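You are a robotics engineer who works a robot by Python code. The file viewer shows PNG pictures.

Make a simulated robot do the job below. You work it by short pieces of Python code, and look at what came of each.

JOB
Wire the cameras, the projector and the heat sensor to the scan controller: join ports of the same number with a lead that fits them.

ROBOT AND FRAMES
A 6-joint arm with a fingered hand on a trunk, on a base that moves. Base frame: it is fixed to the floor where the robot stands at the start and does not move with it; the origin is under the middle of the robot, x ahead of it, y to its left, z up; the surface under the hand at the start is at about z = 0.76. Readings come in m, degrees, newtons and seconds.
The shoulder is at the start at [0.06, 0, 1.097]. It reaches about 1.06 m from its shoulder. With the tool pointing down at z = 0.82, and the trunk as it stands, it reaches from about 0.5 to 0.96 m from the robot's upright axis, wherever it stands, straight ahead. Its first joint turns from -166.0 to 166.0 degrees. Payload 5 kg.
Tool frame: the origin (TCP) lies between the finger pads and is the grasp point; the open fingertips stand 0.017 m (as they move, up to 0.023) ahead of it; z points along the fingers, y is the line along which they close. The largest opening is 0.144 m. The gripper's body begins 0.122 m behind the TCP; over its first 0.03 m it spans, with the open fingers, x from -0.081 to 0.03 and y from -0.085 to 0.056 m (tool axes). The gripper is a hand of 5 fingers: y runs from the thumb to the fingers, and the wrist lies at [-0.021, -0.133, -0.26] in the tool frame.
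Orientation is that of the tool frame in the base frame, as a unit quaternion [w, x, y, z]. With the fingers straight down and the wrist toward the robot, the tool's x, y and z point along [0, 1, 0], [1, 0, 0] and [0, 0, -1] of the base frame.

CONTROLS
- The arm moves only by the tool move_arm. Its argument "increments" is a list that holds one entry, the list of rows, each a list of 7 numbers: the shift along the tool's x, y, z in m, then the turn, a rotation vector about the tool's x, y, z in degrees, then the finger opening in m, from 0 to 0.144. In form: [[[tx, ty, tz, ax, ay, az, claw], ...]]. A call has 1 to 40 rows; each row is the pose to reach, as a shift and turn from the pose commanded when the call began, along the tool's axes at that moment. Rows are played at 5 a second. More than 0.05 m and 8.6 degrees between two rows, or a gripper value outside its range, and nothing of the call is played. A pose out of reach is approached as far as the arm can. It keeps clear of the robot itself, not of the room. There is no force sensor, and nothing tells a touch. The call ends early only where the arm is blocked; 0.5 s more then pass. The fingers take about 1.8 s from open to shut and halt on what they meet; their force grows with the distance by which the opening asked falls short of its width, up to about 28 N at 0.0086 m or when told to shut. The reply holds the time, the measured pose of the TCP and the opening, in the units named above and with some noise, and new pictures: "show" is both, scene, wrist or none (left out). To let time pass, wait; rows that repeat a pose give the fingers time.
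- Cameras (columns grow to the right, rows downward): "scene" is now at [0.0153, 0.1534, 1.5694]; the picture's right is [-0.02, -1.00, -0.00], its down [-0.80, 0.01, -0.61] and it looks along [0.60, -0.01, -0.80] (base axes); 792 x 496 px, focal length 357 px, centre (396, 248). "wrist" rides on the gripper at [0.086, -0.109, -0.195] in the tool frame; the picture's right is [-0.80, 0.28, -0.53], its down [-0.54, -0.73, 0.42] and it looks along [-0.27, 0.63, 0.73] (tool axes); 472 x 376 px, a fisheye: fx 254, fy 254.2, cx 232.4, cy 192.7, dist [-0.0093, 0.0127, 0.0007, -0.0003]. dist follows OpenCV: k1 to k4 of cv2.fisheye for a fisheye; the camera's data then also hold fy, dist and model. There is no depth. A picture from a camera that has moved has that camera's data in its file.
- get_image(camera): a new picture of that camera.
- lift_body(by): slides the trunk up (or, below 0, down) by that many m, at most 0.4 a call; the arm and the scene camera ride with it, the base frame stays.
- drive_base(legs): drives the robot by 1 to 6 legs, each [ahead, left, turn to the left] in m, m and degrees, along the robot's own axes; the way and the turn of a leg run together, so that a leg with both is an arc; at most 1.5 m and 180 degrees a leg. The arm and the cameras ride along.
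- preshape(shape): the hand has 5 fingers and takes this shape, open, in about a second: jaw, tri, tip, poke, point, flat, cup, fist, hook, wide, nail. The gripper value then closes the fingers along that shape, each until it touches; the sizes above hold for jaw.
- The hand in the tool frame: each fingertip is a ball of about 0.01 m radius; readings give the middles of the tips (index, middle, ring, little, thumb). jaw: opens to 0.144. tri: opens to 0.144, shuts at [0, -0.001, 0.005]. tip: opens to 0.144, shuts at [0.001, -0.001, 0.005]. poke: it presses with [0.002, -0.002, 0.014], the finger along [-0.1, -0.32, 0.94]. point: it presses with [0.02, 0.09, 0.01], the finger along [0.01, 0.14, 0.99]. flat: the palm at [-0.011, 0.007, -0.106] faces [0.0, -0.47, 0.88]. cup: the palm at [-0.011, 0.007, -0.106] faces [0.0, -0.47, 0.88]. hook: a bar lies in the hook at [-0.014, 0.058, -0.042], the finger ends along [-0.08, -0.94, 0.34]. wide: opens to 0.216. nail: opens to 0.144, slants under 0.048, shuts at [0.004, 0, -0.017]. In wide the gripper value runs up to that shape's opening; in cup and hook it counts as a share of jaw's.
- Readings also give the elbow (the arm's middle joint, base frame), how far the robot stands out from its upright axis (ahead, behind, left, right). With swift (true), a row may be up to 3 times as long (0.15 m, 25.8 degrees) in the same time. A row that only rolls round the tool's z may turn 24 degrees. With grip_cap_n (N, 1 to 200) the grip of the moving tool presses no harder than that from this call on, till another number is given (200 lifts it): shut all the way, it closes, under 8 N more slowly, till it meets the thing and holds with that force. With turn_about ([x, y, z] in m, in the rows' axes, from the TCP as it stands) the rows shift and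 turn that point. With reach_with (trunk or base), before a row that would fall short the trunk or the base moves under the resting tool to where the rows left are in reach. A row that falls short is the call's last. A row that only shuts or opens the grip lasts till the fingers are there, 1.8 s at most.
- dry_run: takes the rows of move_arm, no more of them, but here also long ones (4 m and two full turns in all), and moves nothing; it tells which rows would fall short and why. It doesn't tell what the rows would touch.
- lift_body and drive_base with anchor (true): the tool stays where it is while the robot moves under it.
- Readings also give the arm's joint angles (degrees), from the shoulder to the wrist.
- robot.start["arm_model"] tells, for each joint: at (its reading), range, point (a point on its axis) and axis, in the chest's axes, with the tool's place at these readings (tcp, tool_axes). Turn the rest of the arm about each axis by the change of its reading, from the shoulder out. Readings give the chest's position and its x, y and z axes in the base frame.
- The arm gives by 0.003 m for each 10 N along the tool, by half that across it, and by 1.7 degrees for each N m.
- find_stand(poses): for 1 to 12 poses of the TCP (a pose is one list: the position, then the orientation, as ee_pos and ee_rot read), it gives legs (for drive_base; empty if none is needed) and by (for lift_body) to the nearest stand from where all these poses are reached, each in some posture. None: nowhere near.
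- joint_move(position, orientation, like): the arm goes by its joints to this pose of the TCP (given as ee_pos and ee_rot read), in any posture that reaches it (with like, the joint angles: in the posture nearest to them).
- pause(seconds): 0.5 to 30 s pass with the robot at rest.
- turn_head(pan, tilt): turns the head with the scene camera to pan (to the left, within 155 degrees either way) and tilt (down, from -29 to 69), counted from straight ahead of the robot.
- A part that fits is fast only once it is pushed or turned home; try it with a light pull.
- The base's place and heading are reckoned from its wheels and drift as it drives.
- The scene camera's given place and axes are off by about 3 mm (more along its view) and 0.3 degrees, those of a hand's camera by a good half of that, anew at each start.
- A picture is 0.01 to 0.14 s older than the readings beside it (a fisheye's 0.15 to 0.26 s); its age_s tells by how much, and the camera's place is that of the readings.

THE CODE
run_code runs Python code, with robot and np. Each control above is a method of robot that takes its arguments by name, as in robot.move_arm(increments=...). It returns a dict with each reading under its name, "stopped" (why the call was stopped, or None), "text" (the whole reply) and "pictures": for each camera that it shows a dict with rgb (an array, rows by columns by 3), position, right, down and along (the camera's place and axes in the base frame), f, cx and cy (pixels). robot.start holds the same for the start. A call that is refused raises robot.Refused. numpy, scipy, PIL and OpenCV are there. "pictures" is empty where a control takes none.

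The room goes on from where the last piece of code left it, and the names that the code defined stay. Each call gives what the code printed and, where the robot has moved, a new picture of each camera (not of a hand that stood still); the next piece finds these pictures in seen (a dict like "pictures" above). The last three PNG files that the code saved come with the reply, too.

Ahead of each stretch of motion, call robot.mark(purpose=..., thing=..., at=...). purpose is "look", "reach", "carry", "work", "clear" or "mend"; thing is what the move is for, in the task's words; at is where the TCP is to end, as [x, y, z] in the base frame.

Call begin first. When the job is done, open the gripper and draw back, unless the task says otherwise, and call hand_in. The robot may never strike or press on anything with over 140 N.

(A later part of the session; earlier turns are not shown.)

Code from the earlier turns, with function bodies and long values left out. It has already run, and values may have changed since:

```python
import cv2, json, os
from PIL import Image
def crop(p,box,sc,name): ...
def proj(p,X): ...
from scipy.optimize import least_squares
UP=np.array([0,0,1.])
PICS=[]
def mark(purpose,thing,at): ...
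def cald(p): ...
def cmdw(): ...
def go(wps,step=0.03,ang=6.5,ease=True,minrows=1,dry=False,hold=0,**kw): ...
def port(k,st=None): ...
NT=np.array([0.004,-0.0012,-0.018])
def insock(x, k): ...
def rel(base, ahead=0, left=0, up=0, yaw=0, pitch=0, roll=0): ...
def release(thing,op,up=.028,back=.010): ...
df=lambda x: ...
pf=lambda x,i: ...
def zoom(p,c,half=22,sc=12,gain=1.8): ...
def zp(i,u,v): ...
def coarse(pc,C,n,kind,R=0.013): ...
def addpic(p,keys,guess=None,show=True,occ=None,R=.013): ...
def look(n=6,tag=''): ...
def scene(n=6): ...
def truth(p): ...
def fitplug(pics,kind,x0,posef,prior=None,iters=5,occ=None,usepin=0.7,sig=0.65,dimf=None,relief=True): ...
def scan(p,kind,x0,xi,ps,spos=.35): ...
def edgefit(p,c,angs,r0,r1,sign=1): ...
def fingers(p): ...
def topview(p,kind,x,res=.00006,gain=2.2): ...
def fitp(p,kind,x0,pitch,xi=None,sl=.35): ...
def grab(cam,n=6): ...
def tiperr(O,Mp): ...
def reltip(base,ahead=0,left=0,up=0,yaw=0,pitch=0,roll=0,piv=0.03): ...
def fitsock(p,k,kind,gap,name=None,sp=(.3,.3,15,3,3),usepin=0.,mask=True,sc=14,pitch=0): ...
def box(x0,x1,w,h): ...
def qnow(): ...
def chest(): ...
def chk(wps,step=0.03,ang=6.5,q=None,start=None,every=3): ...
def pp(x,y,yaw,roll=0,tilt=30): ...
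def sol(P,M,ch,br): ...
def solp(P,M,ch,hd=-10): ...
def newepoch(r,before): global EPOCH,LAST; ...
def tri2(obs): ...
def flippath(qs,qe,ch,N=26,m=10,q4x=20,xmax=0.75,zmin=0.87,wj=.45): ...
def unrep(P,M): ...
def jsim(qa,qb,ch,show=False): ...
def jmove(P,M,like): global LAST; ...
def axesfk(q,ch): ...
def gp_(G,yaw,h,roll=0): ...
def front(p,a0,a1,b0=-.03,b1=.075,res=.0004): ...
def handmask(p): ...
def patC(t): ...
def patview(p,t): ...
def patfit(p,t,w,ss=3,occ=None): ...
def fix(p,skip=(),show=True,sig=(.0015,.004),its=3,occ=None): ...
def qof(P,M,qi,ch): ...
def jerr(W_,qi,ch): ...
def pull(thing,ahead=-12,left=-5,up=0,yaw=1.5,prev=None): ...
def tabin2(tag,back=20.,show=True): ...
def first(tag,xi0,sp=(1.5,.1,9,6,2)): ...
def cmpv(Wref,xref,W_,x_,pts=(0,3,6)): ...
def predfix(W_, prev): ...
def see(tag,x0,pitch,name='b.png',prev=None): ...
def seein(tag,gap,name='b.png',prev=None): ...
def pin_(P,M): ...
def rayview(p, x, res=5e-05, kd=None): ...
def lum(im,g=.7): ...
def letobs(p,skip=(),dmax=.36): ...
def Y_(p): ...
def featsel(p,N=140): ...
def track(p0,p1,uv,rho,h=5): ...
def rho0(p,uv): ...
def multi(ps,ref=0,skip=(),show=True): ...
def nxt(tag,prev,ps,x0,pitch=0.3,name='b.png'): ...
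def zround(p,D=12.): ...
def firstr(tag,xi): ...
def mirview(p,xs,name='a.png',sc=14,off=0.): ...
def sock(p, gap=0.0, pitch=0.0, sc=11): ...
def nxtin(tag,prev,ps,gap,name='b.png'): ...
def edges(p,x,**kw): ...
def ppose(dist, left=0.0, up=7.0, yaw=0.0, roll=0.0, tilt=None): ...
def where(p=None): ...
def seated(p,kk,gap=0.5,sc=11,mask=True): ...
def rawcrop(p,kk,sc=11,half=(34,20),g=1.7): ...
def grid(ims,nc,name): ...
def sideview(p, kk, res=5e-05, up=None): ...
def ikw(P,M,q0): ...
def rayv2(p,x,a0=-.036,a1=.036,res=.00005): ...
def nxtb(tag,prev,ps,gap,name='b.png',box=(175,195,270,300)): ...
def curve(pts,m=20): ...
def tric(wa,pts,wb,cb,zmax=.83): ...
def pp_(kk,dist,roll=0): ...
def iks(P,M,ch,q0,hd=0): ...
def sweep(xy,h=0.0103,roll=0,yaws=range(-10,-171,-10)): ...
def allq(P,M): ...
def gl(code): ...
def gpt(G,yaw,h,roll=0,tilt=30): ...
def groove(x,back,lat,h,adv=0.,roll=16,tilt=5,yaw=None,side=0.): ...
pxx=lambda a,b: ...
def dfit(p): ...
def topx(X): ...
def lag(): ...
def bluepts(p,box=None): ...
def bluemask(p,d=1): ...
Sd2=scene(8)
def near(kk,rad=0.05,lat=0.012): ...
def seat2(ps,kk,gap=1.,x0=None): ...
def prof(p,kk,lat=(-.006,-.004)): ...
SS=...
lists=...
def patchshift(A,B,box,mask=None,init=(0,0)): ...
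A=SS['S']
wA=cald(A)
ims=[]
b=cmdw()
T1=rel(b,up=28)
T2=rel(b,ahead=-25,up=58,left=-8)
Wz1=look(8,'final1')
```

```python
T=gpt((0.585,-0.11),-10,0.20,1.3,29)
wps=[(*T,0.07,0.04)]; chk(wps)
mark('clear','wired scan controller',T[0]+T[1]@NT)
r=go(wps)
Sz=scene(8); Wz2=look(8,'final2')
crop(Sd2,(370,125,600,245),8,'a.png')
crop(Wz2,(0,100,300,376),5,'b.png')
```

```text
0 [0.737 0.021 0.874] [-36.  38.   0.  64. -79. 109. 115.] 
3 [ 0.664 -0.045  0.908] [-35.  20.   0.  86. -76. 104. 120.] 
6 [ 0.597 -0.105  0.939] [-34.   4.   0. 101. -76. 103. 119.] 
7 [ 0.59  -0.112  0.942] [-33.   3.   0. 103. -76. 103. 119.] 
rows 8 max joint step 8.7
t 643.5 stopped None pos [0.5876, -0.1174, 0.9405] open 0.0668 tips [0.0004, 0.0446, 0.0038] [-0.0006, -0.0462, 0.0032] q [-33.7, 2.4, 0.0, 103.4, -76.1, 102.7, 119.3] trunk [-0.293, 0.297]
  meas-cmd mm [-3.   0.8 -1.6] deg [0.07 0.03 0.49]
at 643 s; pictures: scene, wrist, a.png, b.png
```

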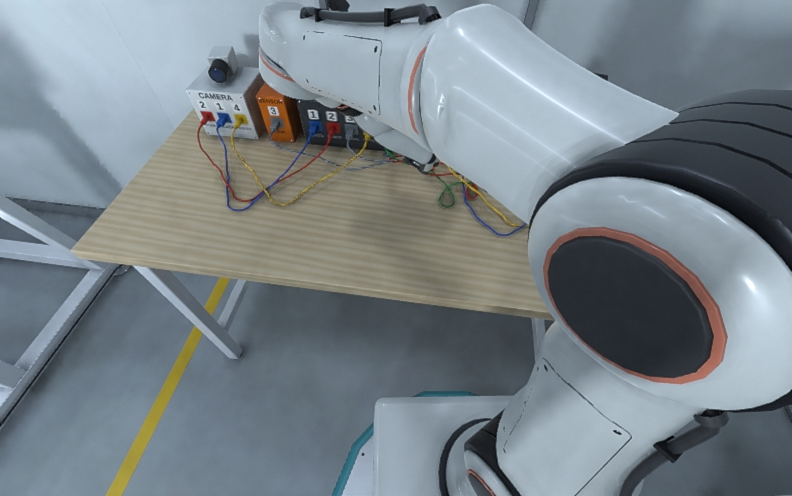

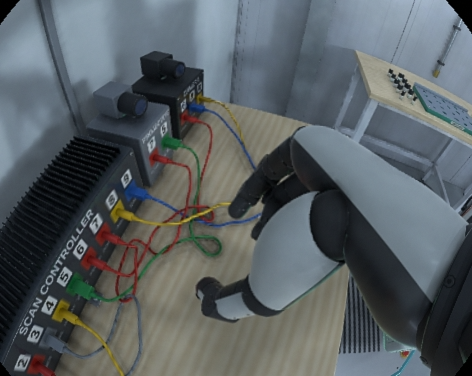

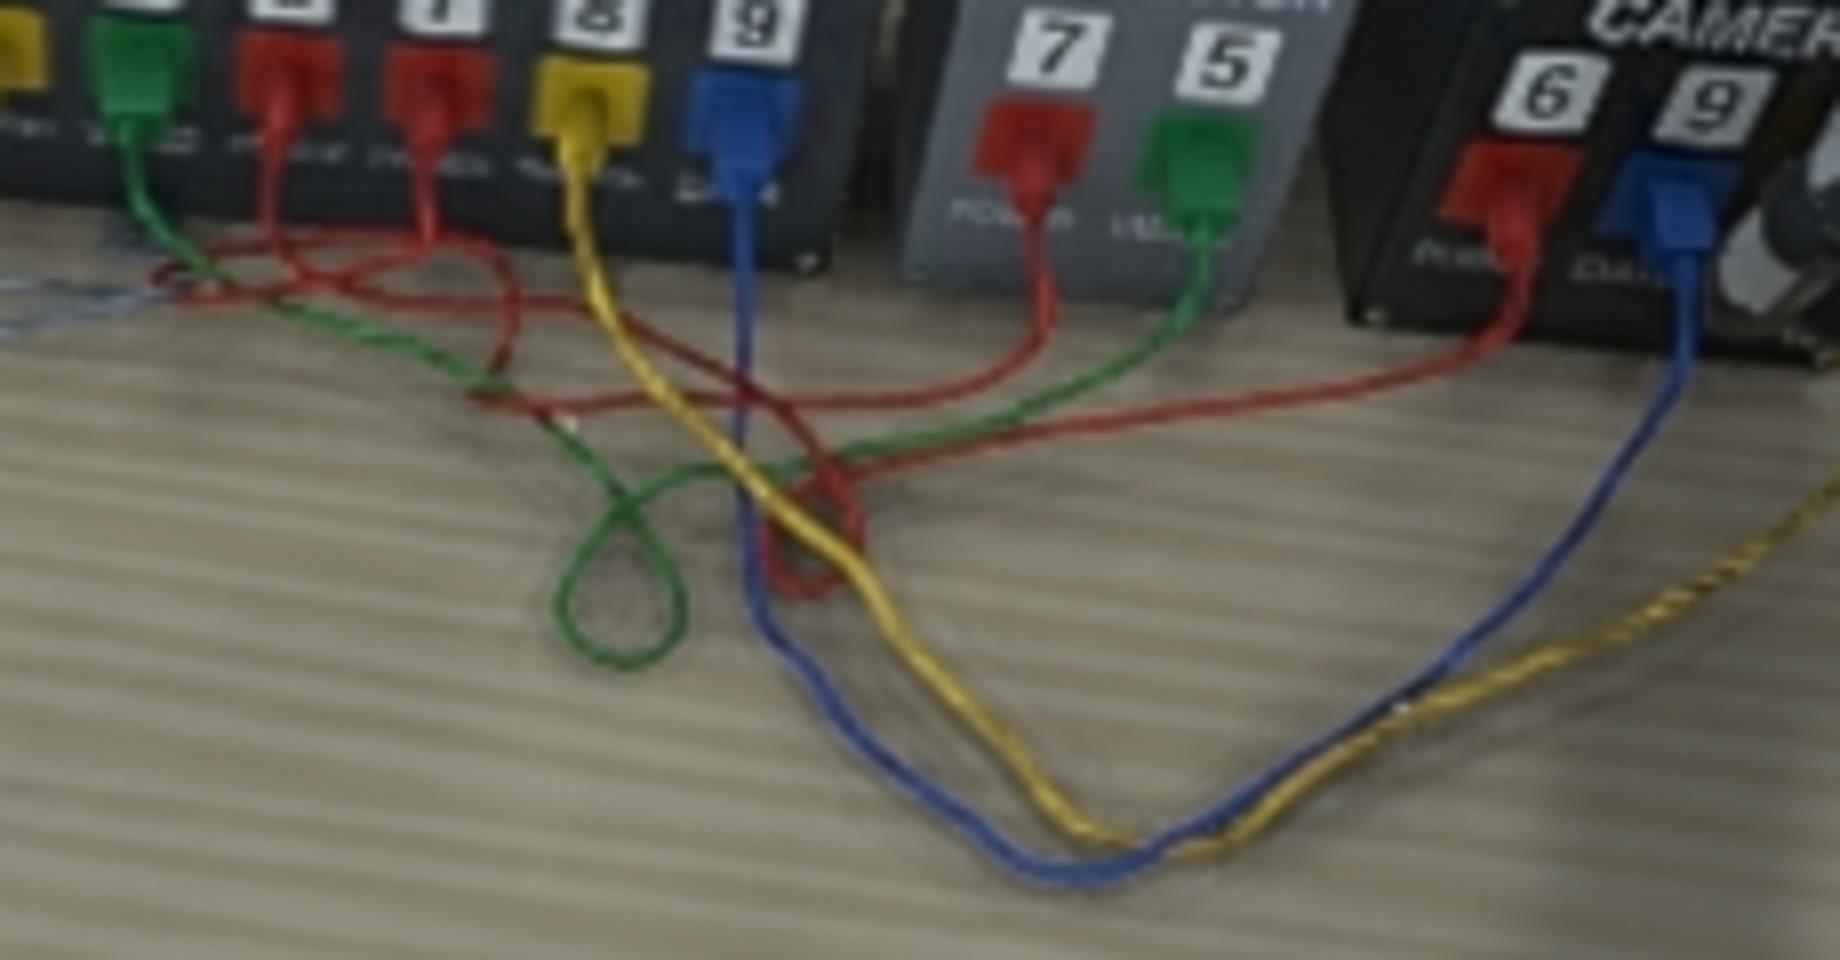

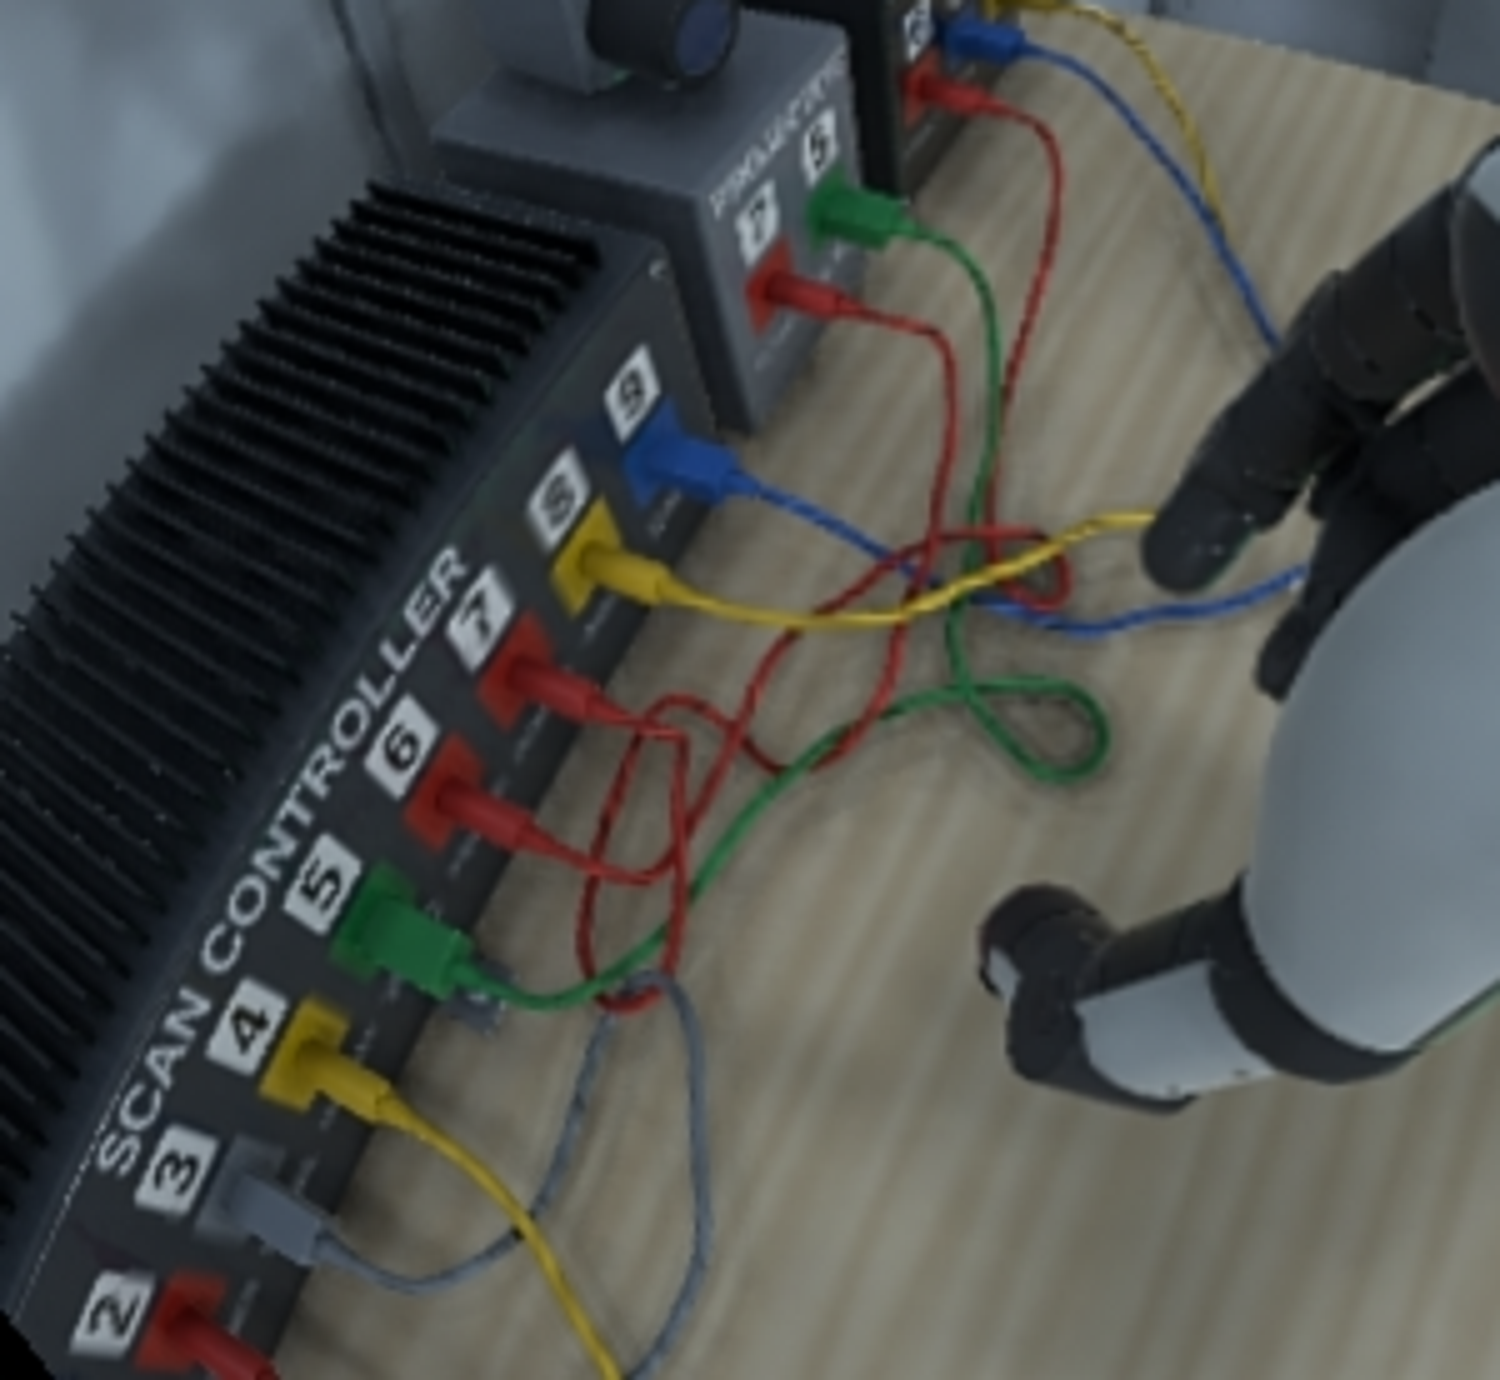

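Request:
hand_in()

```text
Handed in.
```

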